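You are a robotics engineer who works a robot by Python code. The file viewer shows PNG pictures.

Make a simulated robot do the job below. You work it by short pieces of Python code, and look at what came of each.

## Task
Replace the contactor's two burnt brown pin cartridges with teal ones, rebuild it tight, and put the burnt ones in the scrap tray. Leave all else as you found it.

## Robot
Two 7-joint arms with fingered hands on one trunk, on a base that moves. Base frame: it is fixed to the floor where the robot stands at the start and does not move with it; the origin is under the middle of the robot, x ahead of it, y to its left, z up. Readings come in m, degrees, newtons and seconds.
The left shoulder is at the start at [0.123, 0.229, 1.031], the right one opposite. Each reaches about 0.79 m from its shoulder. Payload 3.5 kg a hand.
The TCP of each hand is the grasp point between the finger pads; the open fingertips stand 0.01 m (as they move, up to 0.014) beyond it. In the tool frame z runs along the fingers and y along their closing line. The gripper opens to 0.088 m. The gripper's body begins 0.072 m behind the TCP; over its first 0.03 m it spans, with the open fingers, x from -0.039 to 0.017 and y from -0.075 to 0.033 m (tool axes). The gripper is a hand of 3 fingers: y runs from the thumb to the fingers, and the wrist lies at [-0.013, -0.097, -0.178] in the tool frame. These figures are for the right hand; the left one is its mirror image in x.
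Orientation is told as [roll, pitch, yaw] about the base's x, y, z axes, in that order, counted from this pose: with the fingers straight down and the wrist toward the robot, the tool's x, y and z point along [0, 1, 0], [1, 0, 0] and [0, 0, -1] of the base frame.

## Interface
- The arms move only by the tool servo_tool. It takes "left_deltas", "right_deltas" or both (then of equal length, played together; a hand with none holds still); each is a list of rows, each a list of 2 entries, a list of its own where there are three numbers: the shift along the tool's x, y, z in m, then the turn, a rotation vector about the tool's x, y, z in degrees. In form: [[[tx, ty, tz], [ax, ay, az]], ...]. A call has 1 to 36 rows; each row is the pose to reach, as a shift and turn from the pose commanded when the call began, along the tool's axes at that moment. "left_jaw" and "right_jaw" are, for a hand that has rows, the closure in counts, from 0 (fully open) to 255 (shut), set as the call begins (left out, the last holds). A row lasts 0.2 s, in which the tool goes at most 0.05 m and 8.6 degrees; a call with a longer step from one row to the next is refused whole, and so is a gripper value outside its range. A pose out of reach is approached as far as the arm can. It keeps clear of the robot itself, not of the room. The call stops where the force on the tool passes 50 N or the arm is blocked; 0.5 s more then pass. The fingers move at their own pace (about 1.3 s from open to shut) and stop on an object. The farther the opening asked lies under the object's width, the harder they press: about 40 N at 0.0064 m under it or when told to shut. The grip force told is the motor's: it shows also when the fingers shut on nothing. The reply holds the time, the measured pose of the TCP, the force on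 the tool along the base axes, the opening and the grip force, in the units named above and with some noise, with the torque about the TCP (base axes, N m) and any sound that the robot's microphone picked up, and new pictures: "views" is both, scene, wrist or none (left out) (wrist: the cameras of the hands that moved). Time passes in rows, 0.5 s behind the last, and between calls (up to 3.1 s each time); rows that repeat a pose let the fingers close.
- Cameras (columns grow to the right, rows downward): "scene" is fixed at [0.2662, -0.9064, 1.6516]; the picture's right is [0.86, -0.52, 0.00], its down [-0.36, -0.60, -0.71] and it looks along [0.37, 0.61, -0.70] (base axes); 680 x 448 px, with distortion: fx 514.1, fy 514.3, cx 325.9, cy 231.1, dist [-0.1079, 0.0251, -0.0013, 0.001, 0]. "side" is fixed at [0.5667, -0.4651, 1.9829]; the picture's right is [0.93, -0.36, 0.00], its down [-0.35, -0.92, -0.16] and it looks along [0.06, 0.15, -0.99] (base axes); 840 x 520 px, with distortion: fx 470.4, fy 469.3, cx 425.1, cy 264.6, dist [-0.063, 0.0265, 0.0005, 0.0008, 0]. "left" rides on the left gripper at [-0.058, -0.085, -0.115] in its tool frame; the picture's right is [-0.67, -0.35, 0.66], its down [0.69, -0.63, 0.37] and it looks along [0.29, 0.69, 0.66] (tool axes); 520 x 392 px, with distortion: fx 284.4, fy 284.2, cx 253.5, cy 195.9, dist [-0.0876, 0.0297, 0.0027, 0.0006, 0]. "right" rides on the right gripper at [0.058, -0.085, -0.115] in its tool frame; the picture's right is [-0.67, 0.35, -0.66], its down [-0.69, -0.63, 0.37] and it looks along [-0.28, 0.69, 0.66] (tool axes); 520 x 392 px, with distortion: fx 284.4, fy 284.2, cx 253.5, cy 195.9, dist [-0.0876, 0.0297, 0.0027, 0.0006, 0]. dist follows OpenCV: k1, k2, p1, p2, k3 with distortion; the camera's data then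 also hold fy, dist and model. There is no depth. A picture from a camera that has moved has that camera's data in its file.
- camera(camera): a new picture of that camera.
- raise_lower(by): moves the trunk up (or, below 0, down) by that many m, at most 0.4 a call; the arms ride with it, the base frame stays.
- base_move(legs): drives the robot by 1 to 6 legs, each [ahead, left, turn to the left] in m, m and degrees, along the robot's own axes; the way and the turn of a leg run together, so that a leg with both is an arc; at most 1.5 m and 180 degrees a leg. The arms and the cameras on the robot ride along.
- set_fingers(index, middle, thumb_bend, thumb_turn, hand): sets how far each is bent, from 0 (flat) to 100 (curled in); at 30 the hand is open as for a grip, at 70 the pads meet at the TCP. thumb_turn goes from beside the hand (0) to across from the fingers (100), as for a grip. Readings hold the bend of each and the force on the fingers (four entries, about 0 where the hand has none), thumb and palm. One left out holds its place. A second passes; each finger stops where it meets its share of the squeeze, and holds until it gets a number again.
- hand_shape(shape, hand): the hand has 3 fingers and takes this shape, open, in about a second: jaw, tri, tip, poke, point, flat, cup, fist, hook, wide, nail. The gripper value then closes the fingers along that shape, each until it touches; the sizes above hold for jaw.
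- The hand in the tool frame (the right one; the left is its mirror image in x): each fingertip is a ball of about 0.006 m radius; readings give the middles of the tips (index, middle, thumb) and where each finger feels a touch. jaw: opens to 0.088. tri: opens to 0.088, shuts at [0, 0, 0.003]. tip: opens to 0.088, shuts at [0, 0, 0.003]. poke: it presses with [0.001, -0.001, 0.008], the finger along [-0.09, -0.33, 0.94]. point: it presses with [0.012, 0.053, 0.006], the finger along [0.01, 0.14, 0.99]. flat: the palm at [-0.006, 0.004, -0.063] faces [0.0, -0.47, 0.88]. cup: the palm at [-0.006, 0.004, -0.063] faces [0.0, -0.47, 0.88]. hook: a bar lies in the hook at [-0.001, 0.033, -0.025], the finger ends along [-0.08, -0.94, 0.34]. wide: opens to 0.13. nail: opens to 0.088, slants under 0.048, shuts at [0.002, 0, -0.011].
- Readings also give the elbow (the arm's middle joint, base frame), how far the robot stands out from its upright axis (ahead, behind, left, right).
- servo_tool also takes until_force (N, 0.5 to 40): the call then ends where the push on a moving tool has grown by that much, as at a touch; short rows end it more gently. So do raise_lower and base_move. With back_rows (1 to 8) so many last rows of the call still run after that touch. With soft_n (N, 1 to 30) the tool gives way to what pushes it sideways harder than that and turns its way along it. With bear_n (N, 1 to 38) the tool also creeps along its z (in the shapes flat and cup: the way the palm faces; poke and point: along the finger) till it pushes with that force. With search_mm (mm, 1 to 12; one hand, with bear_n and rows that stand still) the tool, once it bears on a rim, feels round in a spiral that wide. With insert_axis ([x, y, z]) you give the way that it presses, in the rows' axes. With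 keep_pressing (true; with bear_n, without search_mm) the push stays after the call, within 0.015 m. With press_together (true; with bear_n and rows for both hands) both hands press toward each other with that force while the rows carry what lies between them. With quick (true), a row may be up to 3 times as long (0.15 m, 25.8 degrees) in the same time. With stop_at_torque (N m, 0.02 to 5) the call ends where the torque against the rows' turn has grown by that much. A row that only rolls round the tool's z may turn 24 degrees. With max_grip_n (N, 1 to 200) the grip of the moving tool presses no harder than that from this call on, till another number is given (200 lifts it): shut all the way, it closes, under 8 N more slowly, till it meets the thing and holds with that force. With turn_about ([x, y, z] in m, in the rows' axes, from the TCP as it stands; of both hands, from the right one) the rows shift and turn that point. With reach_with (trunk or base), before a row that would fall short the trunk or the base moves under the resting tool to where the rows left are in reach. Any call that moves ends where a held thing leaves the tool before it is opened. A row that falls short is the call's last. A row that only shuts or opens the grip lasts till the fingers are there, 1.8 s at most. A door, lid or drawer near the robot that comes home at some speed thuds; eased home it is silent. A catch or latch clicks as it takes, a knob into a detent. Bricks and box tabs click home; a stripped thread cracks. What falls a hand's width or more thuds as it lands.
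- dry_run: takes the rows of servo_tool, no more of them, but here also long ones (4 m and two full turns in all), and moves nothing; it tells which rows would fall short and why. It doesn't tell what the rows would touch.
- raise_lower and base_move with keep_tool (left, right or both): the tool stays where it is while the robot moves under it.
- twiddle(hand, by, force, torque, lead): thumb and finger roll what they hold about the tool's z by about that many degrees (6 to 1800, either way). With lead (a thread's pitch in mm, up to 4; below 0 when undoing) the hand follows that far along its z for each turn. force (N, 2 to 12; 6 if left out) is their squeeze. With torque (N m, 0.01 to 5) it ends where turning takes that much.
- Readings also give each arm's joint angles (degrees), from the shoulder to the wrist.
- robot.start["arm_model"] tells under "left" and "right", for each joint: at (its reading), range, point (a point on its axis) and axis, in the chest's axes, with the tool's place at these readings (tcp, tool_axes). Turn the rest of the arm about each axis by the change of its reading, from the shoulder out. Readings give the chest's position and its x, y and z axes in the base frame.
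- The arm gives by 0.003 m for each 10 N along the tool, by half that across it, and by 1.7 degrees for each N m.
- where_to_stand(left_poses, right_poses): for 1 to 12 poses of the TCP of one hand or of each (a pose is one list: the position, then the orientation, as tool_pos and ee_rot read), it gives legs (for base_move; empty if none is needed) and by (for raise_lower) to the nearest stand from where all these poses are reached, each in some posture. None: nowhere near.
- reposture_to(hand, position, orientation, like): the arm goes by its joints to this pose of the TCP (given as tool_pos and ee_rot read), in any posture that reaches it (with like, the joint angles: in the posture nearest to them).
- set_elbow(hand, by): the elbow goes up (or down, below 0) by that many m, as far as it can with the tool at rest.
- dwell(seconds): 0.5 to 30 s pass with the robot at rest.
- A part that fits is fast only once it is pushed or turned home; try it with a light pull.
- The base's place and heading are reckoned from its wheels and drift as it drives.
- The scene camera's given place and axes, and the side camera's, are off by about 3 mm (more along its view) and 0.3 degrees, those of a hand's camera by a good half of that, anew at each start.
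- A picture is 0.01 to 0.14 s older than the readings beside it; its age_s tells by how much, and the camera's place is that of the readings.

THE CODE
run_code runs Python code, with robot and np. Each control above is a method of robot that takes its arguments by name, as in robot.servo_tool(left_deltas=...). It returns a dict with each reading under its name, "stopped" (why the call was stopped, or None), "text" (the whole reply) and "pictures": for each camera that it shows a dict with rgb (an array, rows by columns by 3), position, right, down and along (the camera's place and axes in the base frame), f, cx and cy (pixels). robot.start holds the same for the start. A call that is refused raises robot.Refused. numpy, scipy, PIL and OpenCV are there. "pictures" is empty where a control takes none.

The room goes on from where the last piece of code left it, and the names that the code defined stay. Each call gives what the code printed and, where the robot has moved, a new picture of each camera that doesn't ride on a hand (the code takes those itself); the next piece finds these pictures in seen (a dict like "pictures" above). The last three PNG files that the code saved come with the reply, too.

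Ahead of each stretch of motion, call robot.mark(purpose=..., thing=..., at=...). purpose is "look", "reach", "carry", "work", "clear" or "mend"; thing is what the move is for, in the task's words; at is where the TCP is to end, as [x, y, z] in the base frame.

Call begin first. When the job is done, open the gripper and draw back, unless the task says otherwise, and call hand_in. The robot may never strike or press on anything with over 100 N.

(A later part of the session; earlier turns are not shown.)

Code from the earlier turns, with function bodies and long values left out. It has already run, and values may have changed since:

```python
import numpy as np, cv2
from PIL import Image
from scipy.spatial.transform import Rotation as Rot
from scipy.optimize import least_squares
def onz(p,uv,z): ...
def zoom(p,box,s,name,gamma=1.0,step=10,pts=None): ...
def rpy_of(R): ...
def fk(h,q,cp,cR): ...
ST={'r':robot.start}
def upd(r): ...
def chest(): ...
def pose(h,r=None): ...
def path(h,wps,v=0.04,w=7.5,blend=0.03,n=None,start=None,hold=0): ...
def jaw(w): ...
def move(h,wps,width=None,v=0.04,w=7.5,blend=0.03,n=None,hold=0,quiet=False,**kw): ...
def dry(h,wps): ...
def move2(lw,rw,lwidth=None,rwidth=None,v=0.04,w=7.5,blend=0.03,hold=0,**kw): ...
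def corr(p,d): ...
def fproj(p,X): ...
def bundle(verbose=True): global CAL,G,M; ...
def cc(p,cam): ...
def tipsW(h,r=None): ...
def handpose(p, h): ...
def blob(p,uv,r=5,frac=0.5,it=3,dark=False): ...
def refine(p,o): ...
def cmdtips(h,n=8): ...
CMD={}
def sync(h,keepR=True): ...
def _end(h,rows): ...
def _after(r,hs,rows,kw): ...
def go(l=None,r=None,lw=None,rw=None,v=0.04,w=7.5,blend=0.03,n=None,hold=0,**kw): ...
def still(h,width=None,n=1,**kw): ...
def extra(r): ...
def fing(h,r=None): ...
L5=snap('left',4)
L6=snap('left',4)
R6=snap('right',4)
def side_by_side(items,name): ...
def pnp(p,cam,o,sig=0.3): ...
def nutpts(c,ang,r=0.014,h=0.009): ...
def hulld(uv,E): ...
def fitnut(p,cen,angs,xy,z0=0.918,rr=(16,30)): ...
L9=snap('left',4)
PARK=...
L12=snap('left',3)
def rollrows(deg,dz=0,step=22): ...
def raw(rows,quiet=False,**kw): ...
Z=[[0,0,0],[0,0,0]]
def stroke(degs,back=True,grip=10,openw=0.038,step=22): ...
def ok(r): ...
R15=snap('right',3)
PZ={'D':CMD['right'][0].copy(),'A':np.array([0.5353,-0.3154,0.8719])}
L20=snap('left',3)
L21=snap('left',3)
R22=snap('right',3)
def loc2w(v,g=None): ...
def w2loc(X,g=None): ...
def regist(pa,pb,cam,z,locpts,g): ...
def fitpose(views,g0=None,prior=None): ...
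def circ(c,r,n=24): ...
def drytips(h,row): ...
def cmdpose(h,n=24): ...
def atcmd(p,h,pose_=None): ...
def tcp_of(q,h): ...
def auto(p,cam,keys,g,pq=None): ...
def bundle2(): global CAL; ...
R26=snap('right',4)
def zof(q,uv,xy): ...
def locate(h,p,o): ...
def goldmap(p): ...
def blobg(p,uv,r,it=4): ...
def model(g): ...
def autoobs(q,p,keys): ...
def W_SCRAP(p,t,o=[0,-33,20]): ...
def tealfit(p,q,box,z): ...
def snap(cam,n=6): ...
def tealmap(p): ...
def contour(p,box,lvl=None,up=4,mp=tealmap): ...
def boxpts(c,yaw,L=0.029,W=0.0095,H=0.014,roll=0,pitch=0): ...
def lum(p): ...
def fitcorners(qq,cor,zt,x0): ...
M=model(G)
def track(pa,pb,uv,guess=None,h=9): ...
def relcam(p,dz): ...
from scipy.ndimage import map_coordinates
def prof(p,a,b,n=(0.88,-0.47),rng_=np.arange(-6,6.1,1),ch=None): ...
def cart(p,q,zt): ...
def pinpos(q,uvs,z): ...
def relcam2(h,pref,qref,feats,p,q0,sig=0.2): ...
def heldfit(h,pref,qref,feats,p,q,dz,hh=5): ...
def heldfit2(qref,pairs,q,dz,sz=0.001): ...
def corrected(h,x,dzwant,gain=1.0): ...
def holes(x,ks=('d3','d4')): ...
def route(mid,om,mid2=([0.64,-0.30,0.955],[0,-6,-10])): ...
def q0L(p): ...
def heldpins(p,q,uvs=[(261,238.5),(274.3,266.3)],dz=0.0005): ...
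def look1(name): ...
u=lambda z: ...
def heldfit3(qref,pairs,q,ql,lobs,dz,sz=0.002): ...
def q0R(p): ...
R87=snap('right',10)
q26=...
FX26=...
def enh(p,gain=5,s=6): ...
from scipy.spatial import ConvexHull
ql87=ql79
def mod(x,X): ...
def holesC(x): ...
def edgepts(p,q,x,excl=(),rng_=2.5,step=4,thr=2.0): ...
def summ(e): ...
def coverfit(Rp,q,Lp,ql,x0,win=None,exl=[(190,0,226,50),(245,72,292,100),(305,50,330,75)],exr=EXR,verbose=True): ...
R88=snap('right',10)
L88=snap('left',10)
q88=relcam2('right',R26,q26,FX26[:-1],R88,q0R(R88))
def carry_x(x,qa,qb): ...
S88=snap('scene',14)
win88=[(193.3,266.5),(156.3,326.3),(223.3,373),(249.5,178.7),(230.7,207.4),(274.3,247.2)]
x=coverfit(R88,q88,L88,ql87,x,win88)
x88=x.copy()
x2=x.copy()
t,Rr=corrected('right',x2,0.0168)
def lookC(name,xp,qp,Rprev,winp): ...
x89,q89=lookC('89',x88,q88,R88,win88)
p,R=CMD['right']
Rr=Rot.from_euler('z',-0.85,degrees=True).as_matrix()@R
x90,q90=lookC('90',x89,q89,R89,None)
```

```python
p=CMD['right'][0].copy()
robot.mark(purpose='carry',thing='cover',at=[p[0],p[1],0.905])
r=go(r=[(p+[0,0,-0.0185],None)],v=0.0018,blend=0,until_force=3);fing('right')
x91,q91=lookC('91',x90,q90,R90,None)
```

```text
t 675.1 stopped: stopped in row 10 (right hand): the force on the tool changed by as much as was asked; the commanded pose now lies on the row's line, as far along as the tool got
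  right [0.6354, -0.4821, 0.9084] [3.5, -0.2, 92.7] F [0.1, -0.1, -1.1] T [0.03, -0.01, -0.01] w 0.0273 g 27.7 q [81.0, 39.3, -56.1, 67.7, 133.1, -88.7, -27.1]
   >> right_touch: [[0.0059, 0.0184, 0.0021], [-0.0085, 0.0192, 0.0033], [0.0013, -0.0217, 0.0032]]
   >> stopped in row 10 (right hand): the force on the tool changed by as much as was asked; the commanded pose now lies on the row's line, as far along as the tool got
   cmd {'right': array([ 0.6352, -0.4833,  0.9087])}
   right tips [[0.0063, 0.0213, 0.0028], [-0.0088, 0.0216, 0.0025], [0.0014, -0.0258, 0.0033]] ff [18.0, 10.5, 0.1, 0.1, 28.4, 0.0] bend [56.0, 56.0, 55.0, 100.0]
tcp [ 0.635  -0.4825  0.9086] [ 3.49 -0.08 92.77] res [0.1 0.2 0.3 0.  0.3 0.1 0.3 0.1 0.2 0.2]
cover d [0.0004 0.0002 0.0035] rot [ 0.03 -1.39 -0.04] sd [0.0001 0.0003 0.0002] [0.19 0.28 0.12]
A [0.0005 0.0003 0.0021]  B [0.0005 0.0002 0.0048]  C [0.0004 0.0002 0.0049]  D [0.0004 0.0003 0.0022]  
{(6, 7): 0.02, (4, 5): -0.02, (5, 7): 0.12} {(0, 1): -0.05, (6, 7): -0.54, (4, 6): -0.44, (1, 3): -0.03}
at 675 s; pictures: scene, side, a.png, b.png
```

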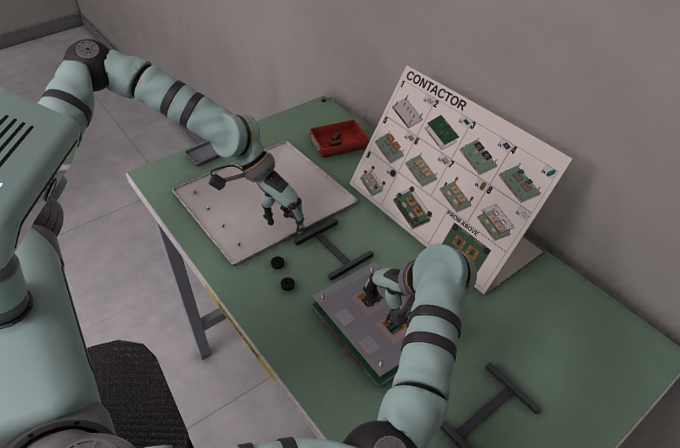

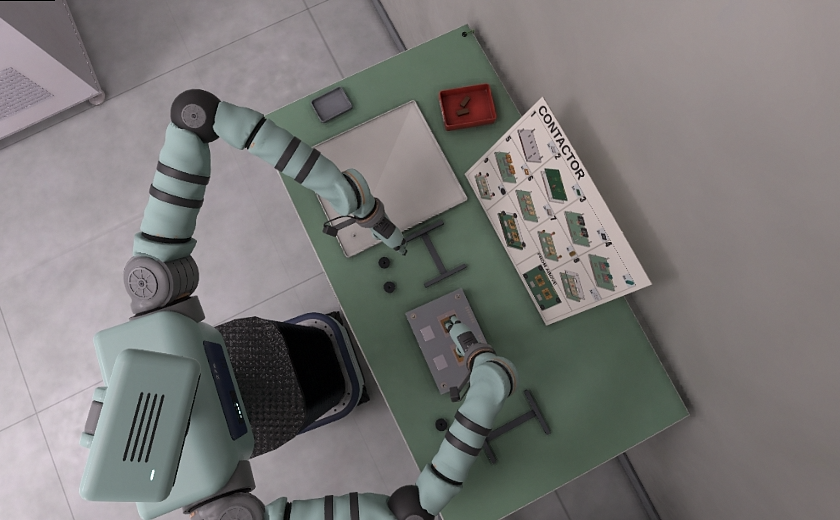

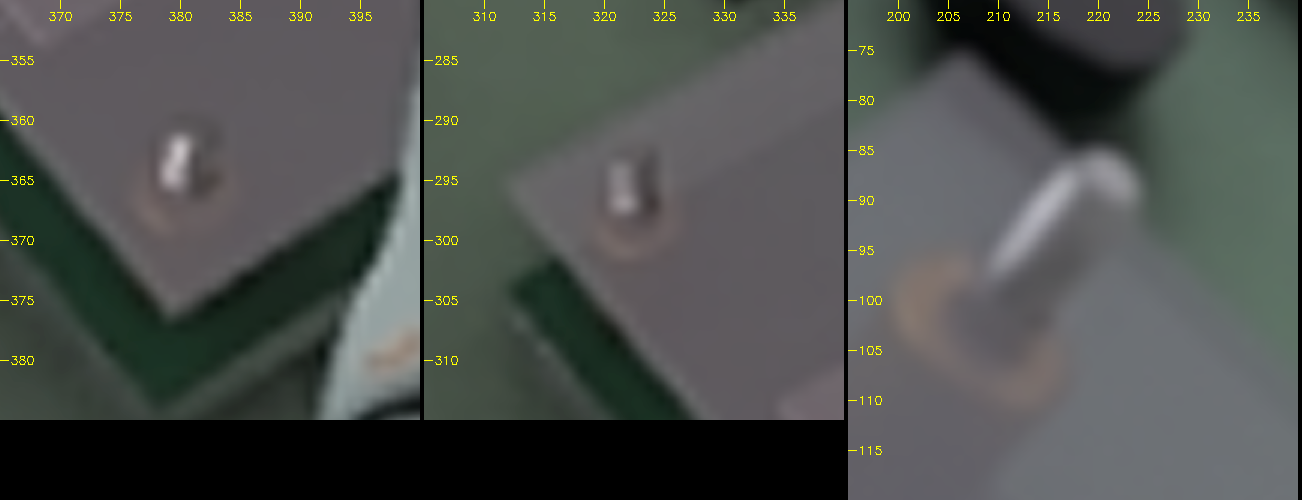

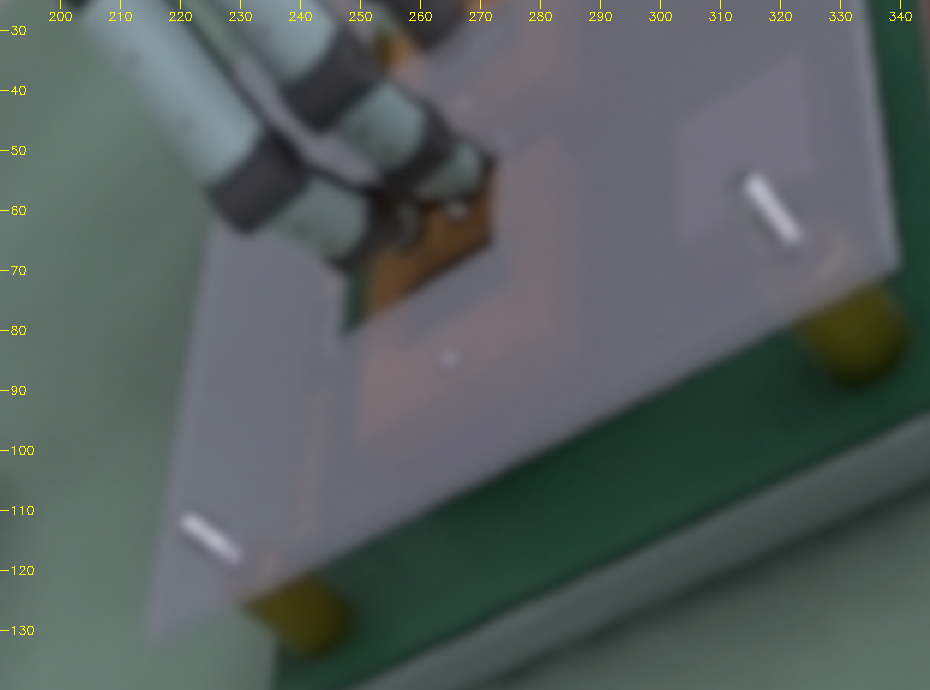

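```python
x2=x91.copy();x2[:2]=0;x2[3]=0;x2[5]=0
t,Rr=corrected('right',x2,0.0025)
r=go(r=[(t,Rr),(t+[0,0,-0.0045],None)],v=0.0015,w=1.0,blend=0,until_force=6);fing('right')
x92,q92=lookC('92',x91,q91,R91,None)
```

```text
t 676.4 stopped: None
  right [0.6349, -0.4844, 0.9047] [4.6, -0.3, 92.5] F [1.9, 0.4, 1.1] T [0.03, -0.04, 0.01] w 0.0265 g 27.3 q [80.9, 38.7, -56.2, 66.3, 134.1, -89.4, -27.3]
   >> right_touch: [[0.0059, 0.0186, 0.0032], [-0.0069, 0.0191, 0.0042], [0.0009, -0.0231, 0.0033]]
   cmd {'right': array([ 0.6352, -0.4837,  0.9031])}
   right tips [[0.0063, 0.0213, 0.0028], [-0.007, 0.0225, 0.0029], [0.0014, -0.0258, 0.0033]] ff [18.5, 11.2, 0.0, 0.0, 27.9, 0.0] bend [56.0, 56.0, 55.0, 100.0]
tcp [ 0.6347 -0.4826  0.9048] [ 4.75 -0.24 92.74] res [0.  0.2 0.3 0.1 0.2 0.  0.7 0.3 0.3 0.3]
cover d [-0.0004 -0.0001  0.0001] rot [-0.17  0.34  0.02] sd [0.0001 0.0003 0.0002] [0.19 0.28 0.12]
A [-0.0005 -0.0001  0.0002]  B [-0.0005 -0.0001 -0.0005]  C [-0.0004 -0.0001 -0.    ]  D [-0.0004 -0.0001  0.0007]  
{(6, 7): 0.01, (4, 5): -0.01, (5, 7): 0.05} {(0, 1): -0.14, (6, 7): -0.39, (4, 6): 0.08, (1, 3): 0.04}
at 676 s; pictures: scene, side, a.png, b.png
```

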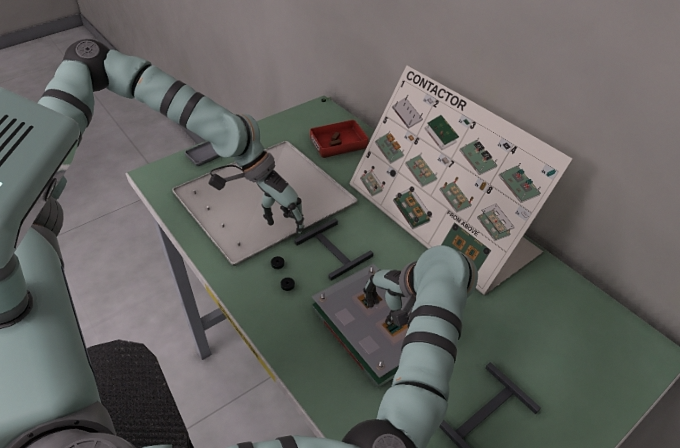

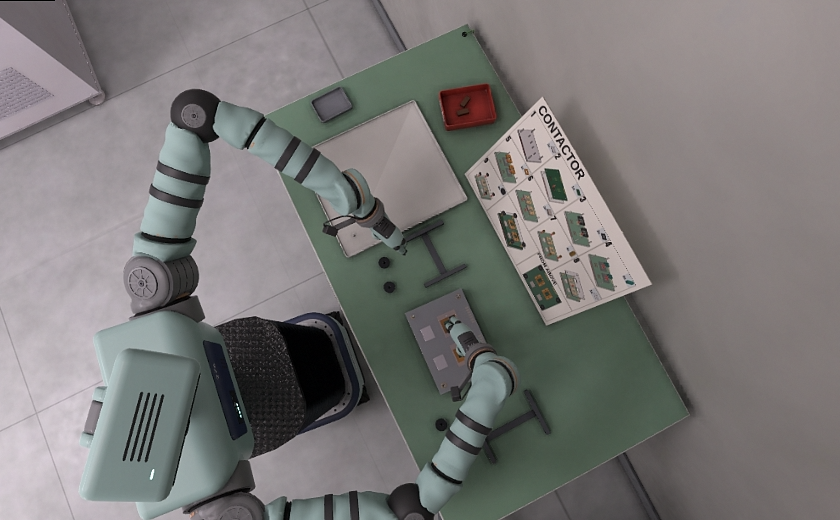

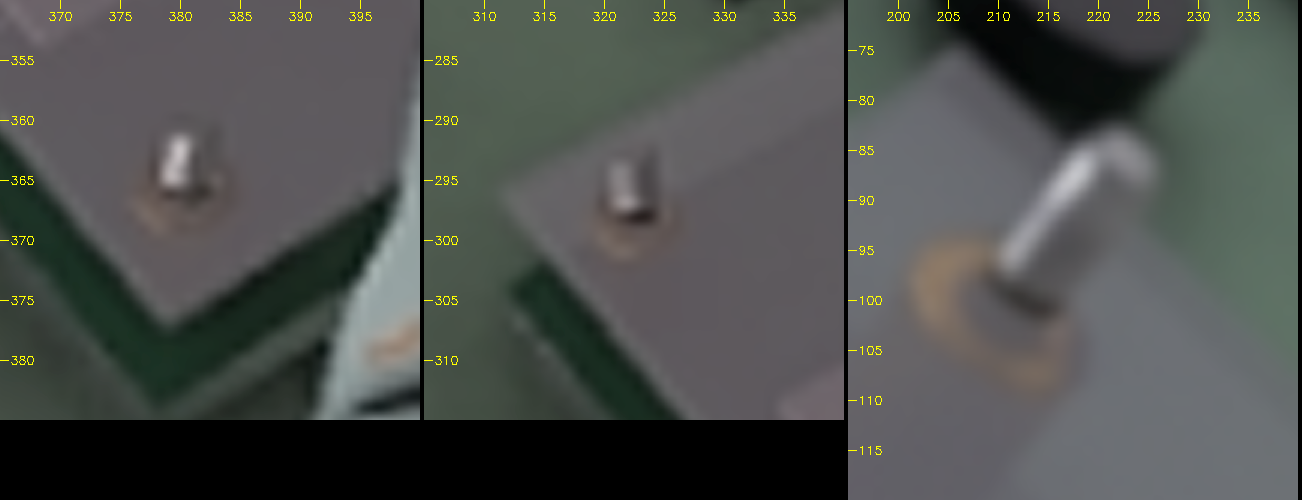

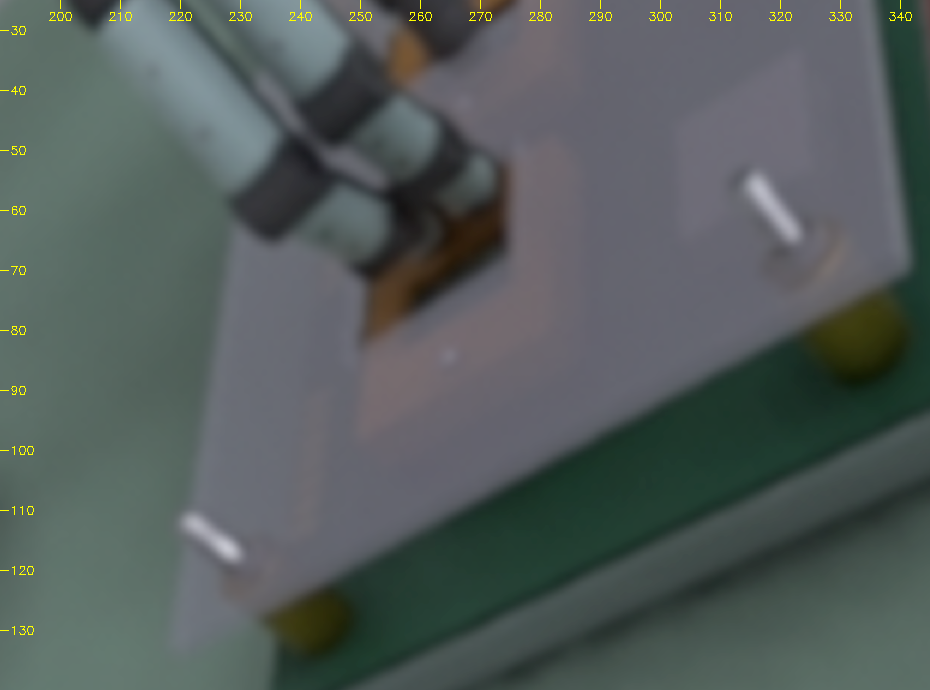

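```python
ks=[k for k in globals() if k[0] in 'LR' and k[1:].isdigit() and isinstance(globals()[k],dict) and int(k[1:])<24]
for k in ks:
    h='left' if k[0]=='L' else 'right'
    a,b=tcp_of(globals()[k],h);print(k,a.round(4),rpy_of(b).round(0))
print(PZ,PARK)
```

```text
L0 [ 0.4637 -0.0538  1.2125] [-0.  0. -0.]
R0 [ 0.325  -0.4551  1.0039] [ 0. -0.  0.]
L1 [ 0.5243 -0.4738  1.3137] [ 0. -0. -1.]
R1 [ 0.3814 -0.872   1.1043] [ 0.  0. -0.]
L2 [ 0.5599 -0.4041  0.9658] [ -0.   0. -30.]
R2 [ 0.5696 -0.5758  0.9683] [ 0. -0. 30.]
L3 [ 0.5626 -0.4021  0.9305] [ -0.   0. -30.]
R3 [ 0.5679 -0.5769  0.9396] [-0. -0. 30.]
L4 [ 0.5621 -0.4016  0.9301] [ -0.   0. -30.]
R4 [ 0.5692 -0.574   0.9715] [ 0.  0. 30.]
L5 [ 0.564  -0.4014  0.9141] [  0.  -0. -30.]
R5 [ 0.5692 -0.5723  0.9163] [ 0.  0. 30.]
L6 [ 0.566  -0.4017  0.9164] [ -0.  -0. -30.]
R6 [ 0.57   -0.5731  0.9162] [ 0.  0. 30.]
L7 [ 0.5628 -0.4019  0.9218] [-1.  0. 50.]
R7 [ 0.5702 -0.5743  0.9166] [ 0. -0. 30.]
L8 [ 0.5651 -0.4026  0.9186] [ -1.   0. -46.]
R8 [ 0.5701 -0.5739  0.9167] [ 0. -0. 30.]
L9 [ 0.5648 -0.4012  0.9236] [-1.  0. 45.]
R9 [ 0.5701 -0.5743  0.9166] [ 0. -0. 30.]
R10 [ 0.5701 -0.5742  0.9166] [ 0. -0. 30.]
L10 [ 0.5337 -0.3143  0.883 ] [  0.  -0. -30.]
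L11 [ 0.5345 -0.3151  0.8715] [ -0.  -0. -30.]
L12 [ 0.5342 -0.3154  0.8706] [  0.  -0. -30.]
L13 [ 0.6737 -0.3967  0.9142] [  0.  -0. -45.]
R13 [ 0.5704 -0.5726  0.9182] [ 0. -0. 30.]
L14 [ 0.6738 -0.3965  0.9143] [  0.  -0. -45.]
R14 [ 0.5718 -0.5732  0.9303] [ -1.  -2. 141.]
R15 [ 0.5706 -0.575   0.9321] [  0.  -0. 115.]
L15 [ 0.6739 -0.3966  0.9142] [  0.  -0. -45.]
R16 [ 0.5316 -0.6564  0.8709] [ 0. -0. 45.]
L17 [ 0.6752 -0.3986  0.9137] [  0.  -0. -37.]
L18 [ 0.6754 -0.3983  0.9146] [ -0.  -0. -25.]
L19 [ 0.6766 -0.3972  0.9143] [-0. -0. 55.]
L20 [ 0.6744 -0.3957  0.9318] [-0. -0. 55.]
L21 [ 0.5438 -0.2557  0.8696] [ -0.  -0. -30.]
R21 [ 0.6824 -0.5668  0.9469] [ -0.   0. -50.]
R22 [ 0.6832 -0.5703  0.9317] [  0.  -0. 100.]
R23 [ 0.5378 -0.7156  0.873 ] [ 0.  0. 45.]
{'D': array([ 0.5346, -0.655 ,  0.8709]), 'A': array([ 0.5353, -0.3154,  0.8719]), 'B': array([ 0.5449, -0.2556,  0.8709]), 'C': array([ 0.5404, -0.7149,  0.8716])} {'A': array([ 0.535, -0.315]), 'B': array([ 0.545, -0.255]), 'D': array([ 0.535, -0.655]), 'C': array([ 0.54 , -0.715])}
at 676 s; pictures: none, as the robot has not moved
```

```python
B=(200,185,340,325);BR=(185,185,325,325)
side_by_side([(L5,B,3,0.5,20),(L6,B,3,0.5,20),(L9,B,3,0.5,20)],'a.png')
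side_by_side([(L12,B,3,0.5,20),(L20,B,3,0.5,20),(L21,B,3,0.5,20)],'b.png')
side_by_side([(R6,BR,3,0.5,20),(R15,BR,3,0.5,20),(R22,BR,3,0.5,20)],'c.png')
```

```text
at 676 s; pictures: a.png, b.png, c.png
```

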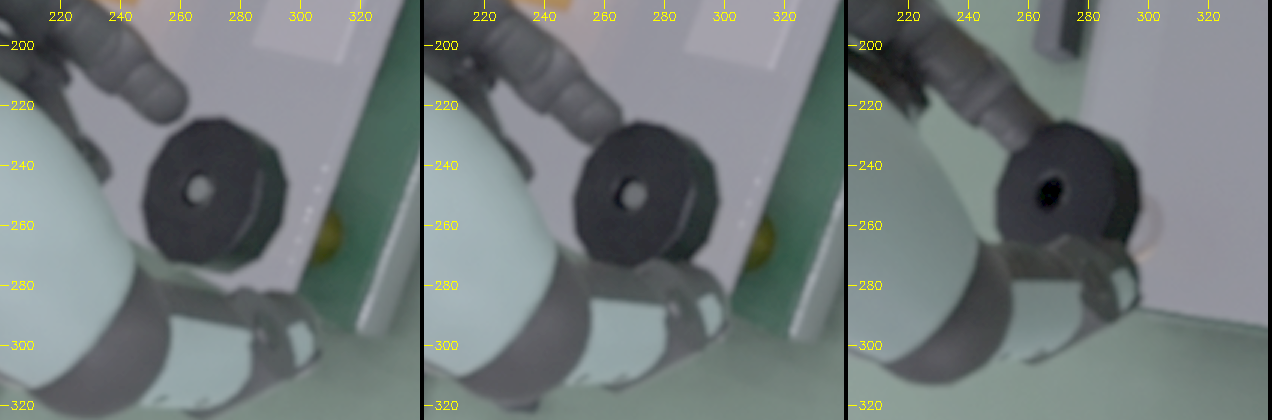

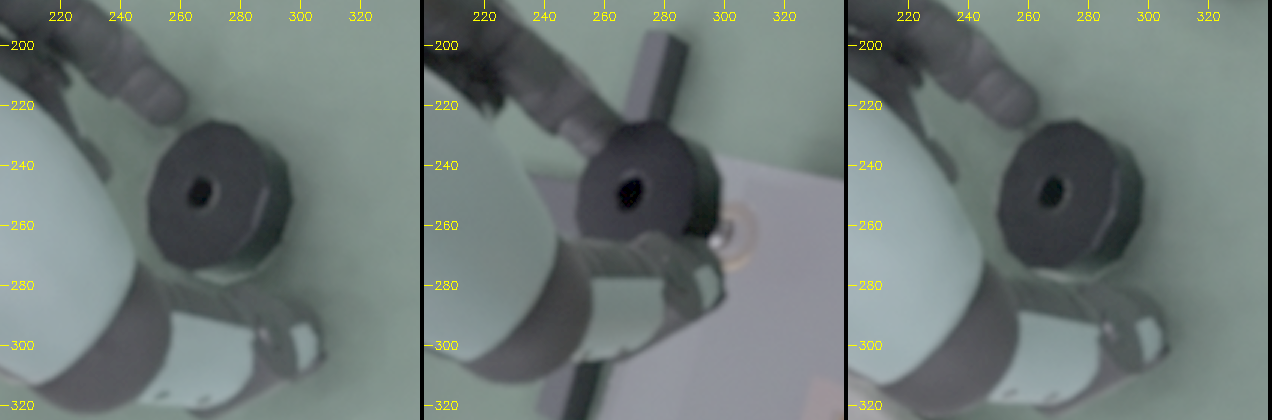

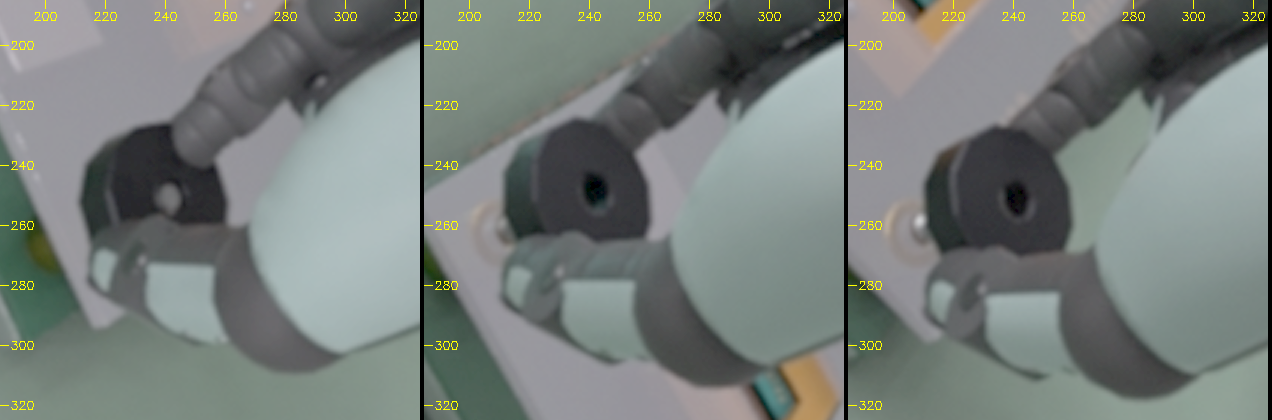

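```python
p=CMD['right'][0].copy();pl=CMD['left'][0].copy()
nA=PZ['A'].copy();nC=PZ['C'].copy()
hA=np.array([nA[0],nA[1],0.897]);hC=np.array([nC[0]-0.001,nC[1]-0.001,0.900])
wr=[(p+[0,0,0.04],None),([0.575,-0.64,0.945],[0,0,80]),(hC+[0,0,0.025],[0,0,75]),(hC,None)]
wl=[(hA+[0.005,0.01,0.03],[0,0,-8]),(hA,[0,0,0])]
rr=[[[0,0,-0.0012],[0,0,0]]]*3+path('right',[(p+[0,0,0.0012],None)]+wr,0.033,6,0.02,start=CMD['right'])
n=len(rr);rl=[Z]*3+path('left',wl,0.035,7,0.02,n-3,start=CMD['left'])
txt=robot.dry_run(left_deltas=rl,right_deltas=rr)['text'];print(n,txt)
print([np.round(r_[0],4).tolist() for r_ in rr[:6]])
if 'every row is in reach' in txt:
    robot.mark(purpose='clear',thing='cover',at=(p+[0,0,0.04]).tolist())
    robot.mark(purpose='reach',thing='thumb nuts',at=hC.tolist())
    r=raw({'left':rl,'right':rr},right_jaw=jaw(0.053),left_jaw=jaw(0.04))
    r=upd(robot.hand_shape(shape='tip',hand='right'))
    L93=snap('left');R93=snap('right');S93=snap('scene');D93=snap('side')
    side_by_side([(L93,(230,190,360,320),5,0.5,10),(R93,(150,190,280,320),5,0.5,10)],'a.png')
    side_by_side([(S93,(305,265,450,390),5,0.8,10),(D93,(400,280,505,400),5,0.8,10)],'b.png')
```

```text
15 every row is in reach
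left fingertips at the last pose, as now bent (base frame): [[0.566, -0.315, 0.894], [0.532, -0.307, 0.938], [0.504, -0.316, 0.895]]
right fingertips at the last pose, as now bent (base frame): [[0.539, -0.694, 0.897], [0.552, -0.696, 0.897], [0.532, -0.74, 0.898]]
[[0.0, 0.0, -0.0012], [0.0, 0.0, -0.0012], [0.0, 0.0, -0.0012], [0.0012, 0.0001, -0.0137], [0.0048, -0.0033, -0.0373], [0.0164, -0.0291, -0.0392]]
t 680.6 stopped: None
  left [0.5349, -0.3143, 0.898] [-0.2, 0.2, 0.0] F [0.1, -0.9, -0.6] T [0.0, -0.03, -0.01] w 0.0391 g 0.1 q [120.2, 52.6, -115.9, 126.4, 72.0, -71.1, 134.2]
  right [0.5402, -0.716, 0.9006] [-0.4, 0.2, 74.9] F [0.9, 0.1, 0.6] T [0.0, 0.01, 0.04] w 0.0542 g 0.0 q [51.2, 82.8, -42.5, 101.5, 135.7, -72.1, -33.5]
at 682 s; pictures: scene, side, a.png, b.png
```

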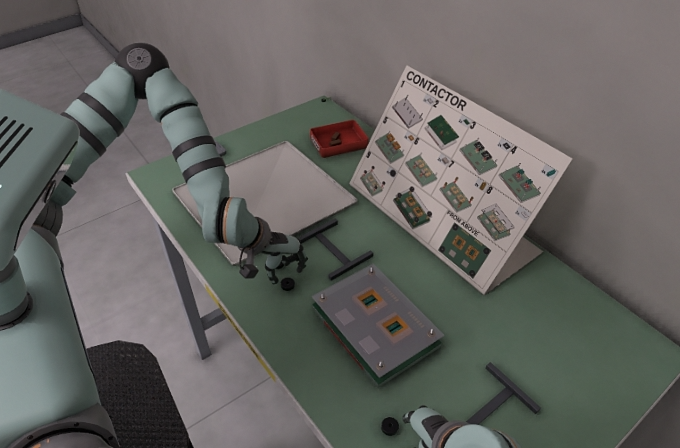

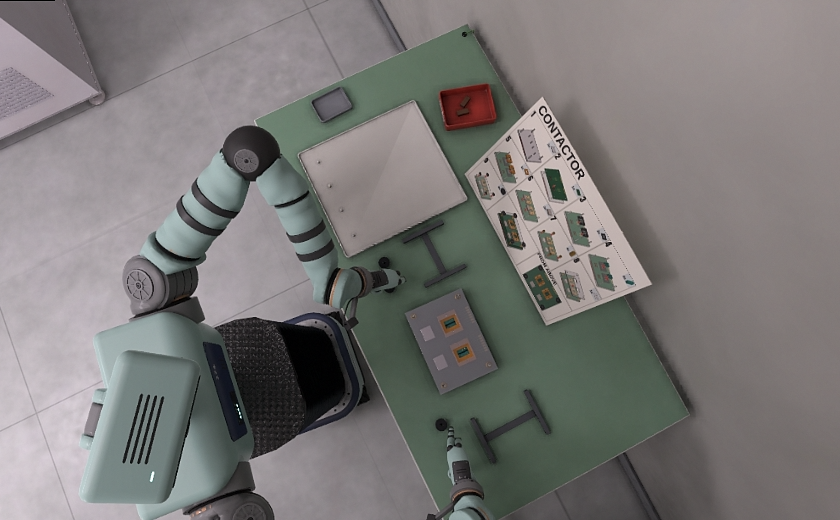

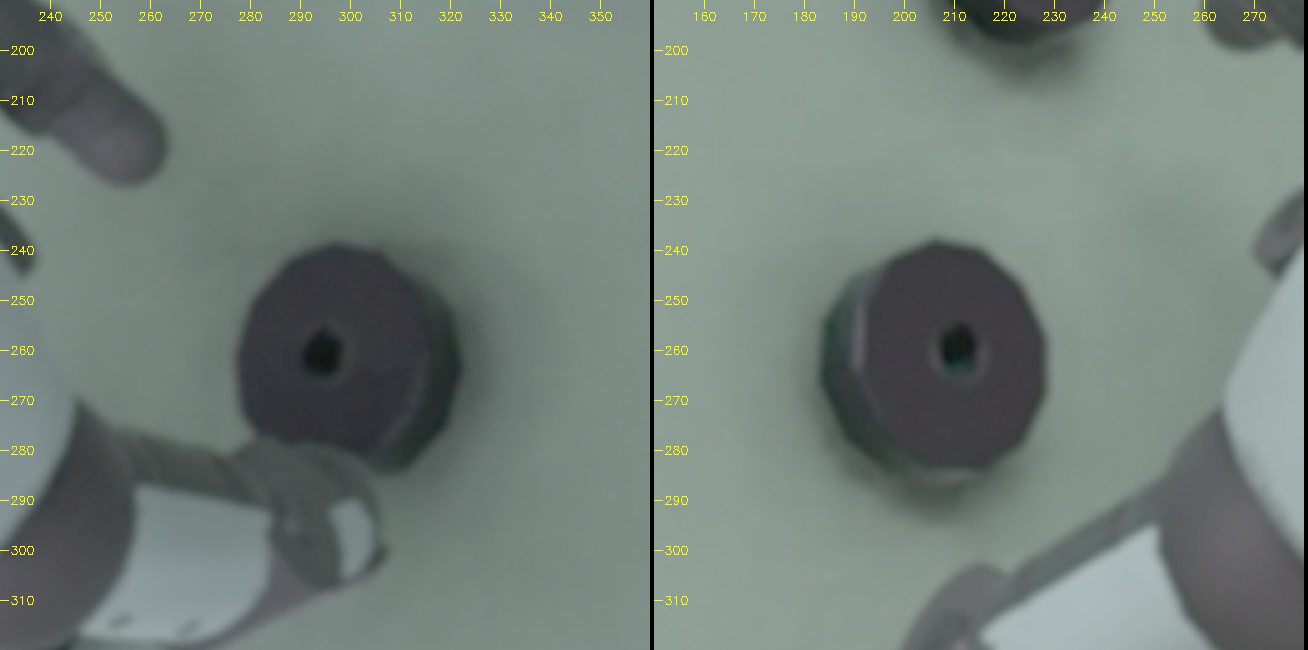

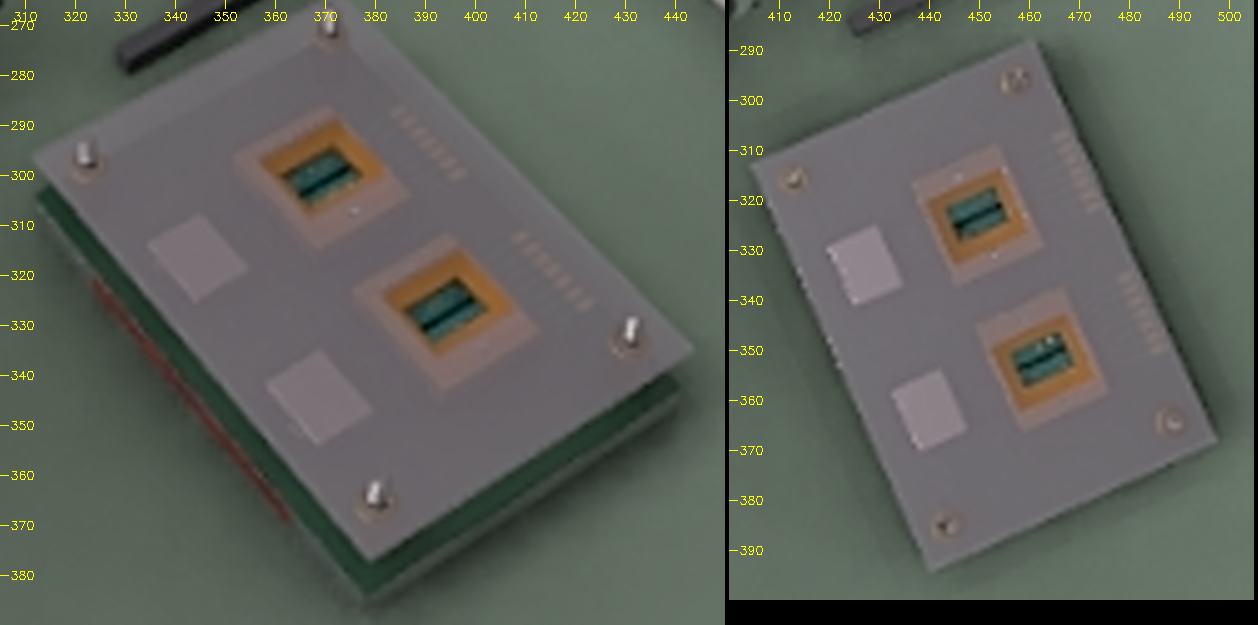

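```python
def nutsil(p,c0,angs,rmin=14,rmax=34):
    im=p['rgb'].astype(float).mean(2);out=[]
    for a in np.radians(angs):
        s=np.arange(rmin,rmax,0.25);d=np.array([np.cos(a),np.sin(a)]);P=np.array(c0)+s[:,None]*d
        v=map_coordinates(im,[P[:,1],P[:,0]],order=1);g=v[6:]-v[:-6];m=np.argmax(g);w=np.clip(g-0.6*g[m],0,None)
        out.append(np.array(c0)+d*(w*s[3:-3]).sum()/w.sum())
    return np.array(out)
def prism(c,yaw,R,H,N=12,Q=np.eye(3)):
    a=np.radians(yaw+(np.arange(N)+0.5)*360/N);V=np.array([[R*np.cos(t),R*np.sin(t),z] for z in(0,-H) for t in a]);return np.array(c)+V@Q.T
def sildist(q,V,U):
    hv=fproj(q,V);eq=ConvexHull(hv).equations;return (U@eq[:,:2].T+eq[:,2]).max(1)
def nutfit(p,q,U,hole,z,N=12,R=None,H=None):
    c0=onz(q,hole,z);best=None
    for y0 in np.arange(0,360/N,6):
        f=lambda x:np.r_[sildist(q,prism([x[0],x[1],z],x[2],R or x[3],H or x[4],N),U)/0.3,(fproj(q,np.array([[x[0],x[1],z]]))[0]-hole)/0.5]
        s=least_squares(f,[c0[0],c0[1],y0,0.014,0.011],x_scale=[1e-3,1e-3,3,1e-3,1e-3],loss='soft_l1')
        if best is None or s.cost<best.cost:best=s
    print(N,best.x.round(4),'flat normal',round(best.x[2]%(360/N),1),'cost',round(best.cost,1),'hole-only',c0.round(4));return best.x
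qL=cc(atcmd(L93,'left'),'left');qR=cc(atcmd(R93,'right'),'right')
UL=nutsil(L93,(299,261),np.arange(-200,65,5));UR=nutsil(R93,(206,261),np.arange(0,360,5))
for N in(10,12):
    xa=nutfit(L93,qL,UL,np.array([294.7,260.6]),0.873,N);xc=nutfit(R93,qR,UR,np.array([210.8,260.3]),0.873,N)
side_by_side([(L93,(265,230,335,295),9,0.5,10,fproj(qL,prism([xa[0],xa[1],0.873],*xa[2:]))),(R93,(170,230,240,295),9,0.5,10,fproj(qR,prism([xc[0],xc[1],0.873],*xc[2:])))],'a.png')
```

```text
10 [ 0.5335 -0.3162  5.4399  0.0136  0.009 ] flat normal 5.4 cost 22.9 hole-only [ 0.5336 -0.3161  0.873 ]
10 [ 0.5382 -0.7168 30.6467  0.0145  0.0078] flat normal 30.6 cost 161.4 hole-only [ 0.5385 -0.7161  0.873 ]
12 [ 0.5334 -0.3163  7.3615  0.0136  0.0085] flat normal 7.4 cost 18.3 hole-only [ 0.5336 -0.3161  0.873 ]
12 [ 0.5382 -0.7166 15.8004  0.0142  0.0079] flat normal 15.8 cost 148.2 hole-only [ 0.5385 -0.7161  0.873 ]
at 682 s; pictures: a.png
```

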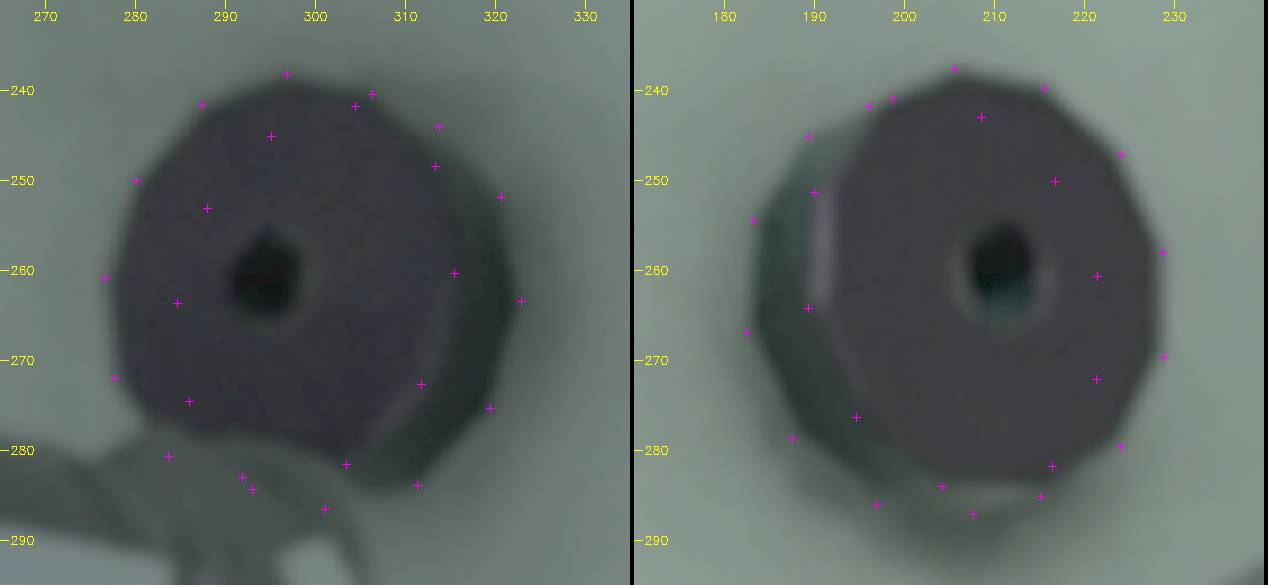

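```python
tA=np.array([0.5336,-0.3162,0.8722]);tC=np.array([0.5383,-0.7163,0.8724])
robot.mark(purpose='reach',thing='thumb nuts',at=tA.tolist())
r=go(l=[(tA+[0,0,0.012],[0,0,7.4]),(tA,None)],r=[(tC+[0,0,0.018],[0,0,75.8]),(tC,None)],v=0.006,blend=0.005,lw=0.038,rw=0.038,hold=1)
fing('left');fing('right')
L94=snap('left');R94=snap('right')
side_by_side([(L94,(225,200,325,300),6,0.5,10),(R94,(190,200,290,300),6,0.5,10)],'a.png')
for h,p in(('left',L94),('right',R94)):
    q=cc(atcmd(p,h),h);T=CMD[h][0]+np.array(ST['r'][h+'_fingertips'])@CMD[h][1].T;mid=(T[0]+T[2])/2
    print(h,fproj(q,np.array([[mid[0],mid[1],0.873],[*CMD[h][0][:2],0.873]])))
```

```text
t 683.6 stopped: None
  left [0.5345, -0.3161, 0.8736] [0.0, 0.2, 7.4] F [-0.4, -0.8, -0.5] T [-0.06, 0.03, 0.0] w 0.0378 g 0.1 q [118.2, 47.2, -117.7, 124.4, 72.9, -75.9, 145.8]
  right [0.5374, -0.718, 0.8726] [-0.2, 0.1, 75.9] F [0.8, -0.3, 0.2] T [-0.01, 0.03, 0.04] w 0.0375 g 0.1 q [48.5, 80.6, -43.0, 100.2, 133.7, -70.5, -36.8]
   cmd {'left': array([ 0.5336, -0.3162,  0.8722]), 'right': array([ 0.5383, -0.7163,  0.8724])}
   left tips [[-0.0003, 0.0262, 0.0035], [0.0081, -0.002, -0.0404], [-0.0003, -0.026, 0.0026]] ff [0.1, 0.1, 0.0, 0.0, 0.0, 0.0] bend [52.0, 93.0, 54.0, 100.0]
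   right tips [[-0.0004, 0.0248, 0.0026], [-0.0082, -0.0032, -0.0399], [0.0001, -0.0248, 0.0026]] ff [0.1, 0.1, 0.0, 0.1, 0.1, 0.1] bend [52.0, 93.0, 53.0, 100.0]
left [[266.6538 248.5119]
 [266.3401 249.0075]]
right [[241.3265 249.8315]
 [241.1332 249.6536]]
at 684 s; pictures: scene, side, a.png
```

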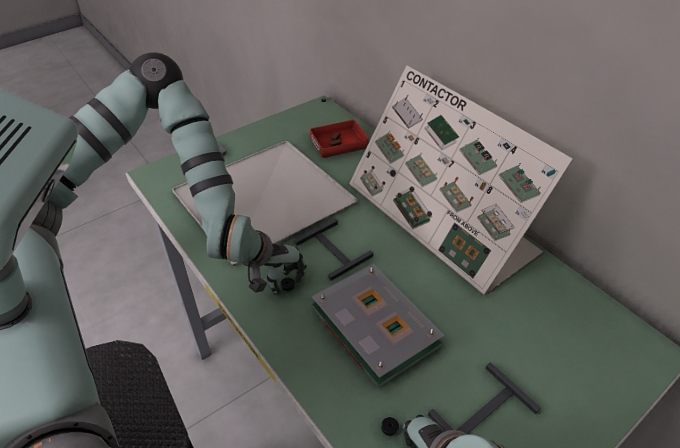

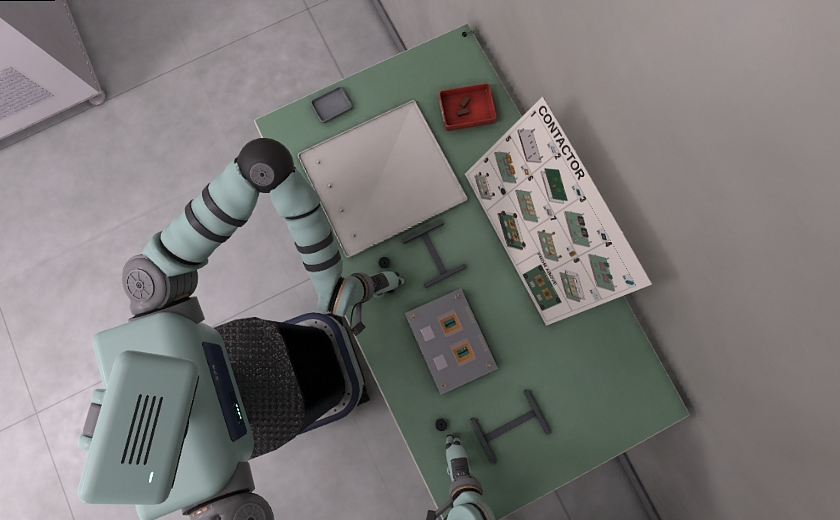

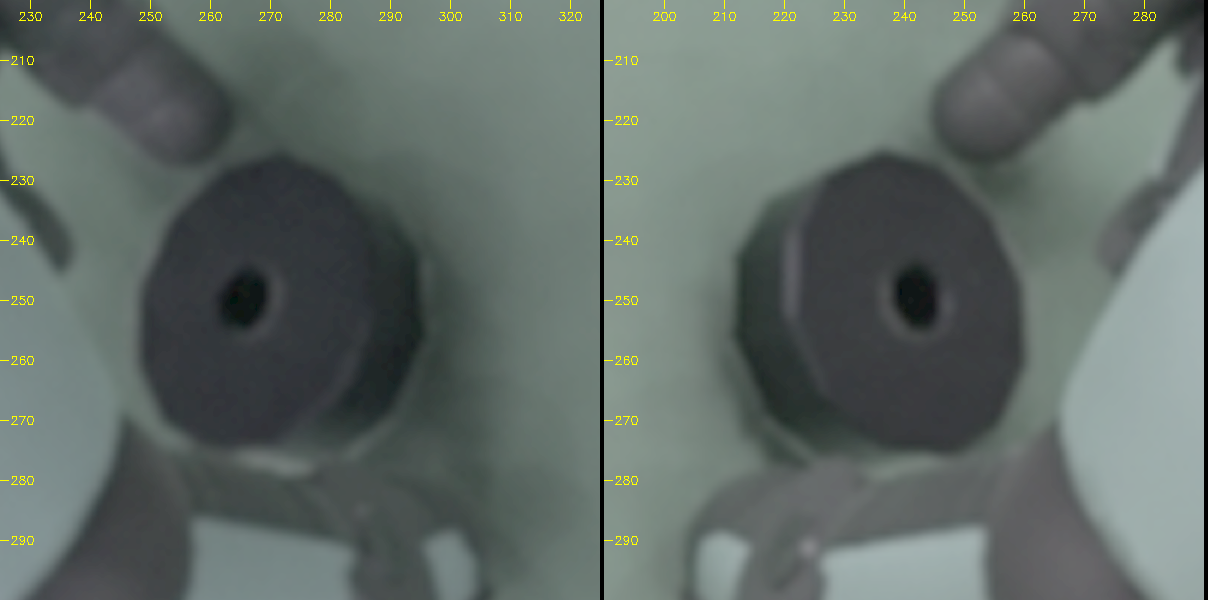

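```python
r=raw({'left':[Z,Z],'right':[Z,Z]},left_jaw=255,right_jaw=255,max_grip_n=10);fing('left');fing('right')
L95=snap('left');R95=snap('right')
pl=CMD['left'][0].copy();pr=CMD['right'][0].copy()
sA=np.r_[M['A'][:2],0.934];sC=np.r_[M['C'][:2],0.934]
wl=[(pl+[0,0,0.065],[0,0,12]),(sA+[0,0.004,0.014],[0,0,42]),(sA,None)]
wr=[(pr+[0,0,0.068],[0,0,78]),(sC+[-0.005,-0.005,0.014],[0,0,98]),(sC,None)]
n=max(len(path('left',wl,0.03,6,0.015,start=CMD['left'])),len(path('right',wr,0.03,6,0.015,start=CMD['right'])))
rl=path('left',wl,0.03,6,0.015,n,start=CMD['left']);rr=path('right',wr,0.03,6,0.015,n,start=CMD['right'])
txt=robot.dry_run(left_deltas=rl,right_deltas=rr)['text'];print(n,txt)
if 'every row is in reach' in txt and r['left_gripper_width']>0.018 and r['right_gripper_width']>0.018:
    robot.mark(purpose='carry',thing='thumb nuts',at=sA.tolist())
    r=raw({'left':rl,'right':rr});fing('left');fing('right')
    L96=snap('left');R96=snap('right')
    side_by_side([(L95,(235,210,325,300),6,0.5,10),(L96,(235,210,325,300),6,0.5,10)],'a.png')
    side_by_side([(R95,(185,210,275,300),6,0.5,10),(R96,(185,210,275,300),6,0.5,10)],'b.png')
    Image.fromarray(np.hstack([L96['rgb'],R96['rgb']])).save('c.png')
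```

```text
t 685.3 stopped: None
  left [0.5345, -0.3161, 0.8737] [0.0, 0.2, 7.4] F [-0.4, 0.8, 0.0] T [-0.02, 0.02, 0.0] w 0.0203 g 9.9 q [118.2, 47.2, -117.7, 124.4, 72.9, -75.9, 145.8]
  right [0.5374, -0.718, 0.8727] [-0.2, 0.1, 75.9] F [0.7, 0.2, 0.0] T [0.01, -0.02, 0.03] w 0.0243 g 4.5 q [48.5, 80.6, -43.0, 100.1, 133.7, -70.5, -36.8]
   >> left_mean force: [-0.1, 0.04, 0.11]
   >> left_touch: [[-0.0003, 0.0119, 0.0032], -, [0.0003, -0.0141, 0.0011]]
   >> right_mean force: [-0.03, -0.02, 0.21]
   >> right_touch: [[-0.0014, 0.0157, 0.0027], -, [0.0, -0.0118, 0.0021]]
   left tips [[0.0005, 0.0159, 0.0031], [0.0069, -0.0033, -0.0451], [-0.0007, -0.0173, 0.0021]] ff [9.5, 0.0, 0.2, 0.0, 9.5, 0.0] bend [60.0, 98.0, 60.0, 100.0]
   right tips [[-0.0002, 0.019, 0.0026], [-0.0067, -0.0027, -0.0457], [-0.0003, -0.0166, 0.0016]] ff [4.1, 0.1, 0.0, 0.0, 4.3, 0.0] bend [57.0, 98.0, 60.0, 100.0]
11 every row is in reach
left fingertips at the last pose, as now bent (base frame): [[0.575, -0.391, 0.932], [0.557, -0.399, 0.981], [0.55, -0.414, 0.933]]
right fingertips at the last pose, as now bent (base frame): [[0.682, -0.548, 0.931], [0.691, -0.568, 0.981], [0.687, -0.583, 0.933]]
t 688.0 stopped: None
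  left [0.5646, -0.4015, 0.9356] [-0.2, -0.2, 42.0] F [-0.1, 0.3, -0.3] T [0.0, 0.0, 0.05] w 0.0202 g 10.1 q [132.4, 23.8, -116.2, 97.5, 118.6, -88.5, 162.2]
  right [0.6844, -0.5678, 0.9354] [0.1, 0.1, 98.0] F [-0.7, 0.2, 0.5] T [0.0, -0.02, -0.01] w 0.0232 g 4.1 q [85.1, 38.8, -51.4, 46.5, 141.7, -105.8, -41.6]
   >> left_touch: [[0.0, 0.0135, 0.0022], -, [-0.0008, -0.0126, 0.0021]]
   >> right_touch: [[-0.0015, 0.0153, 0.0023], -, [-0.002, -0.0127, 0.0022]]
   left tips [[0.0005, 0.0159, 0.0031], [0.0062, -0.0025, -0.0484], [0.0004, -0.017, 0.0025]] ff [9.5, 0.1, 0.0, 0.0, 9.4, 0.0] bend [60.0, 100.0, 60.0, 100.0]
   right tips [[-0.0008, 0.018, 0.0028], [-0.007, -0.0018, -0.0492], [-0.0003, -0.0166, 0.0016]] ff [4.8, 0.0, 0.0, 0.0, 4.6, 0.0] bend [59.0, 100.0, 60.0, 100.0]
at 688 s; pictures: scene, side, a.png, b.png, c.png
```

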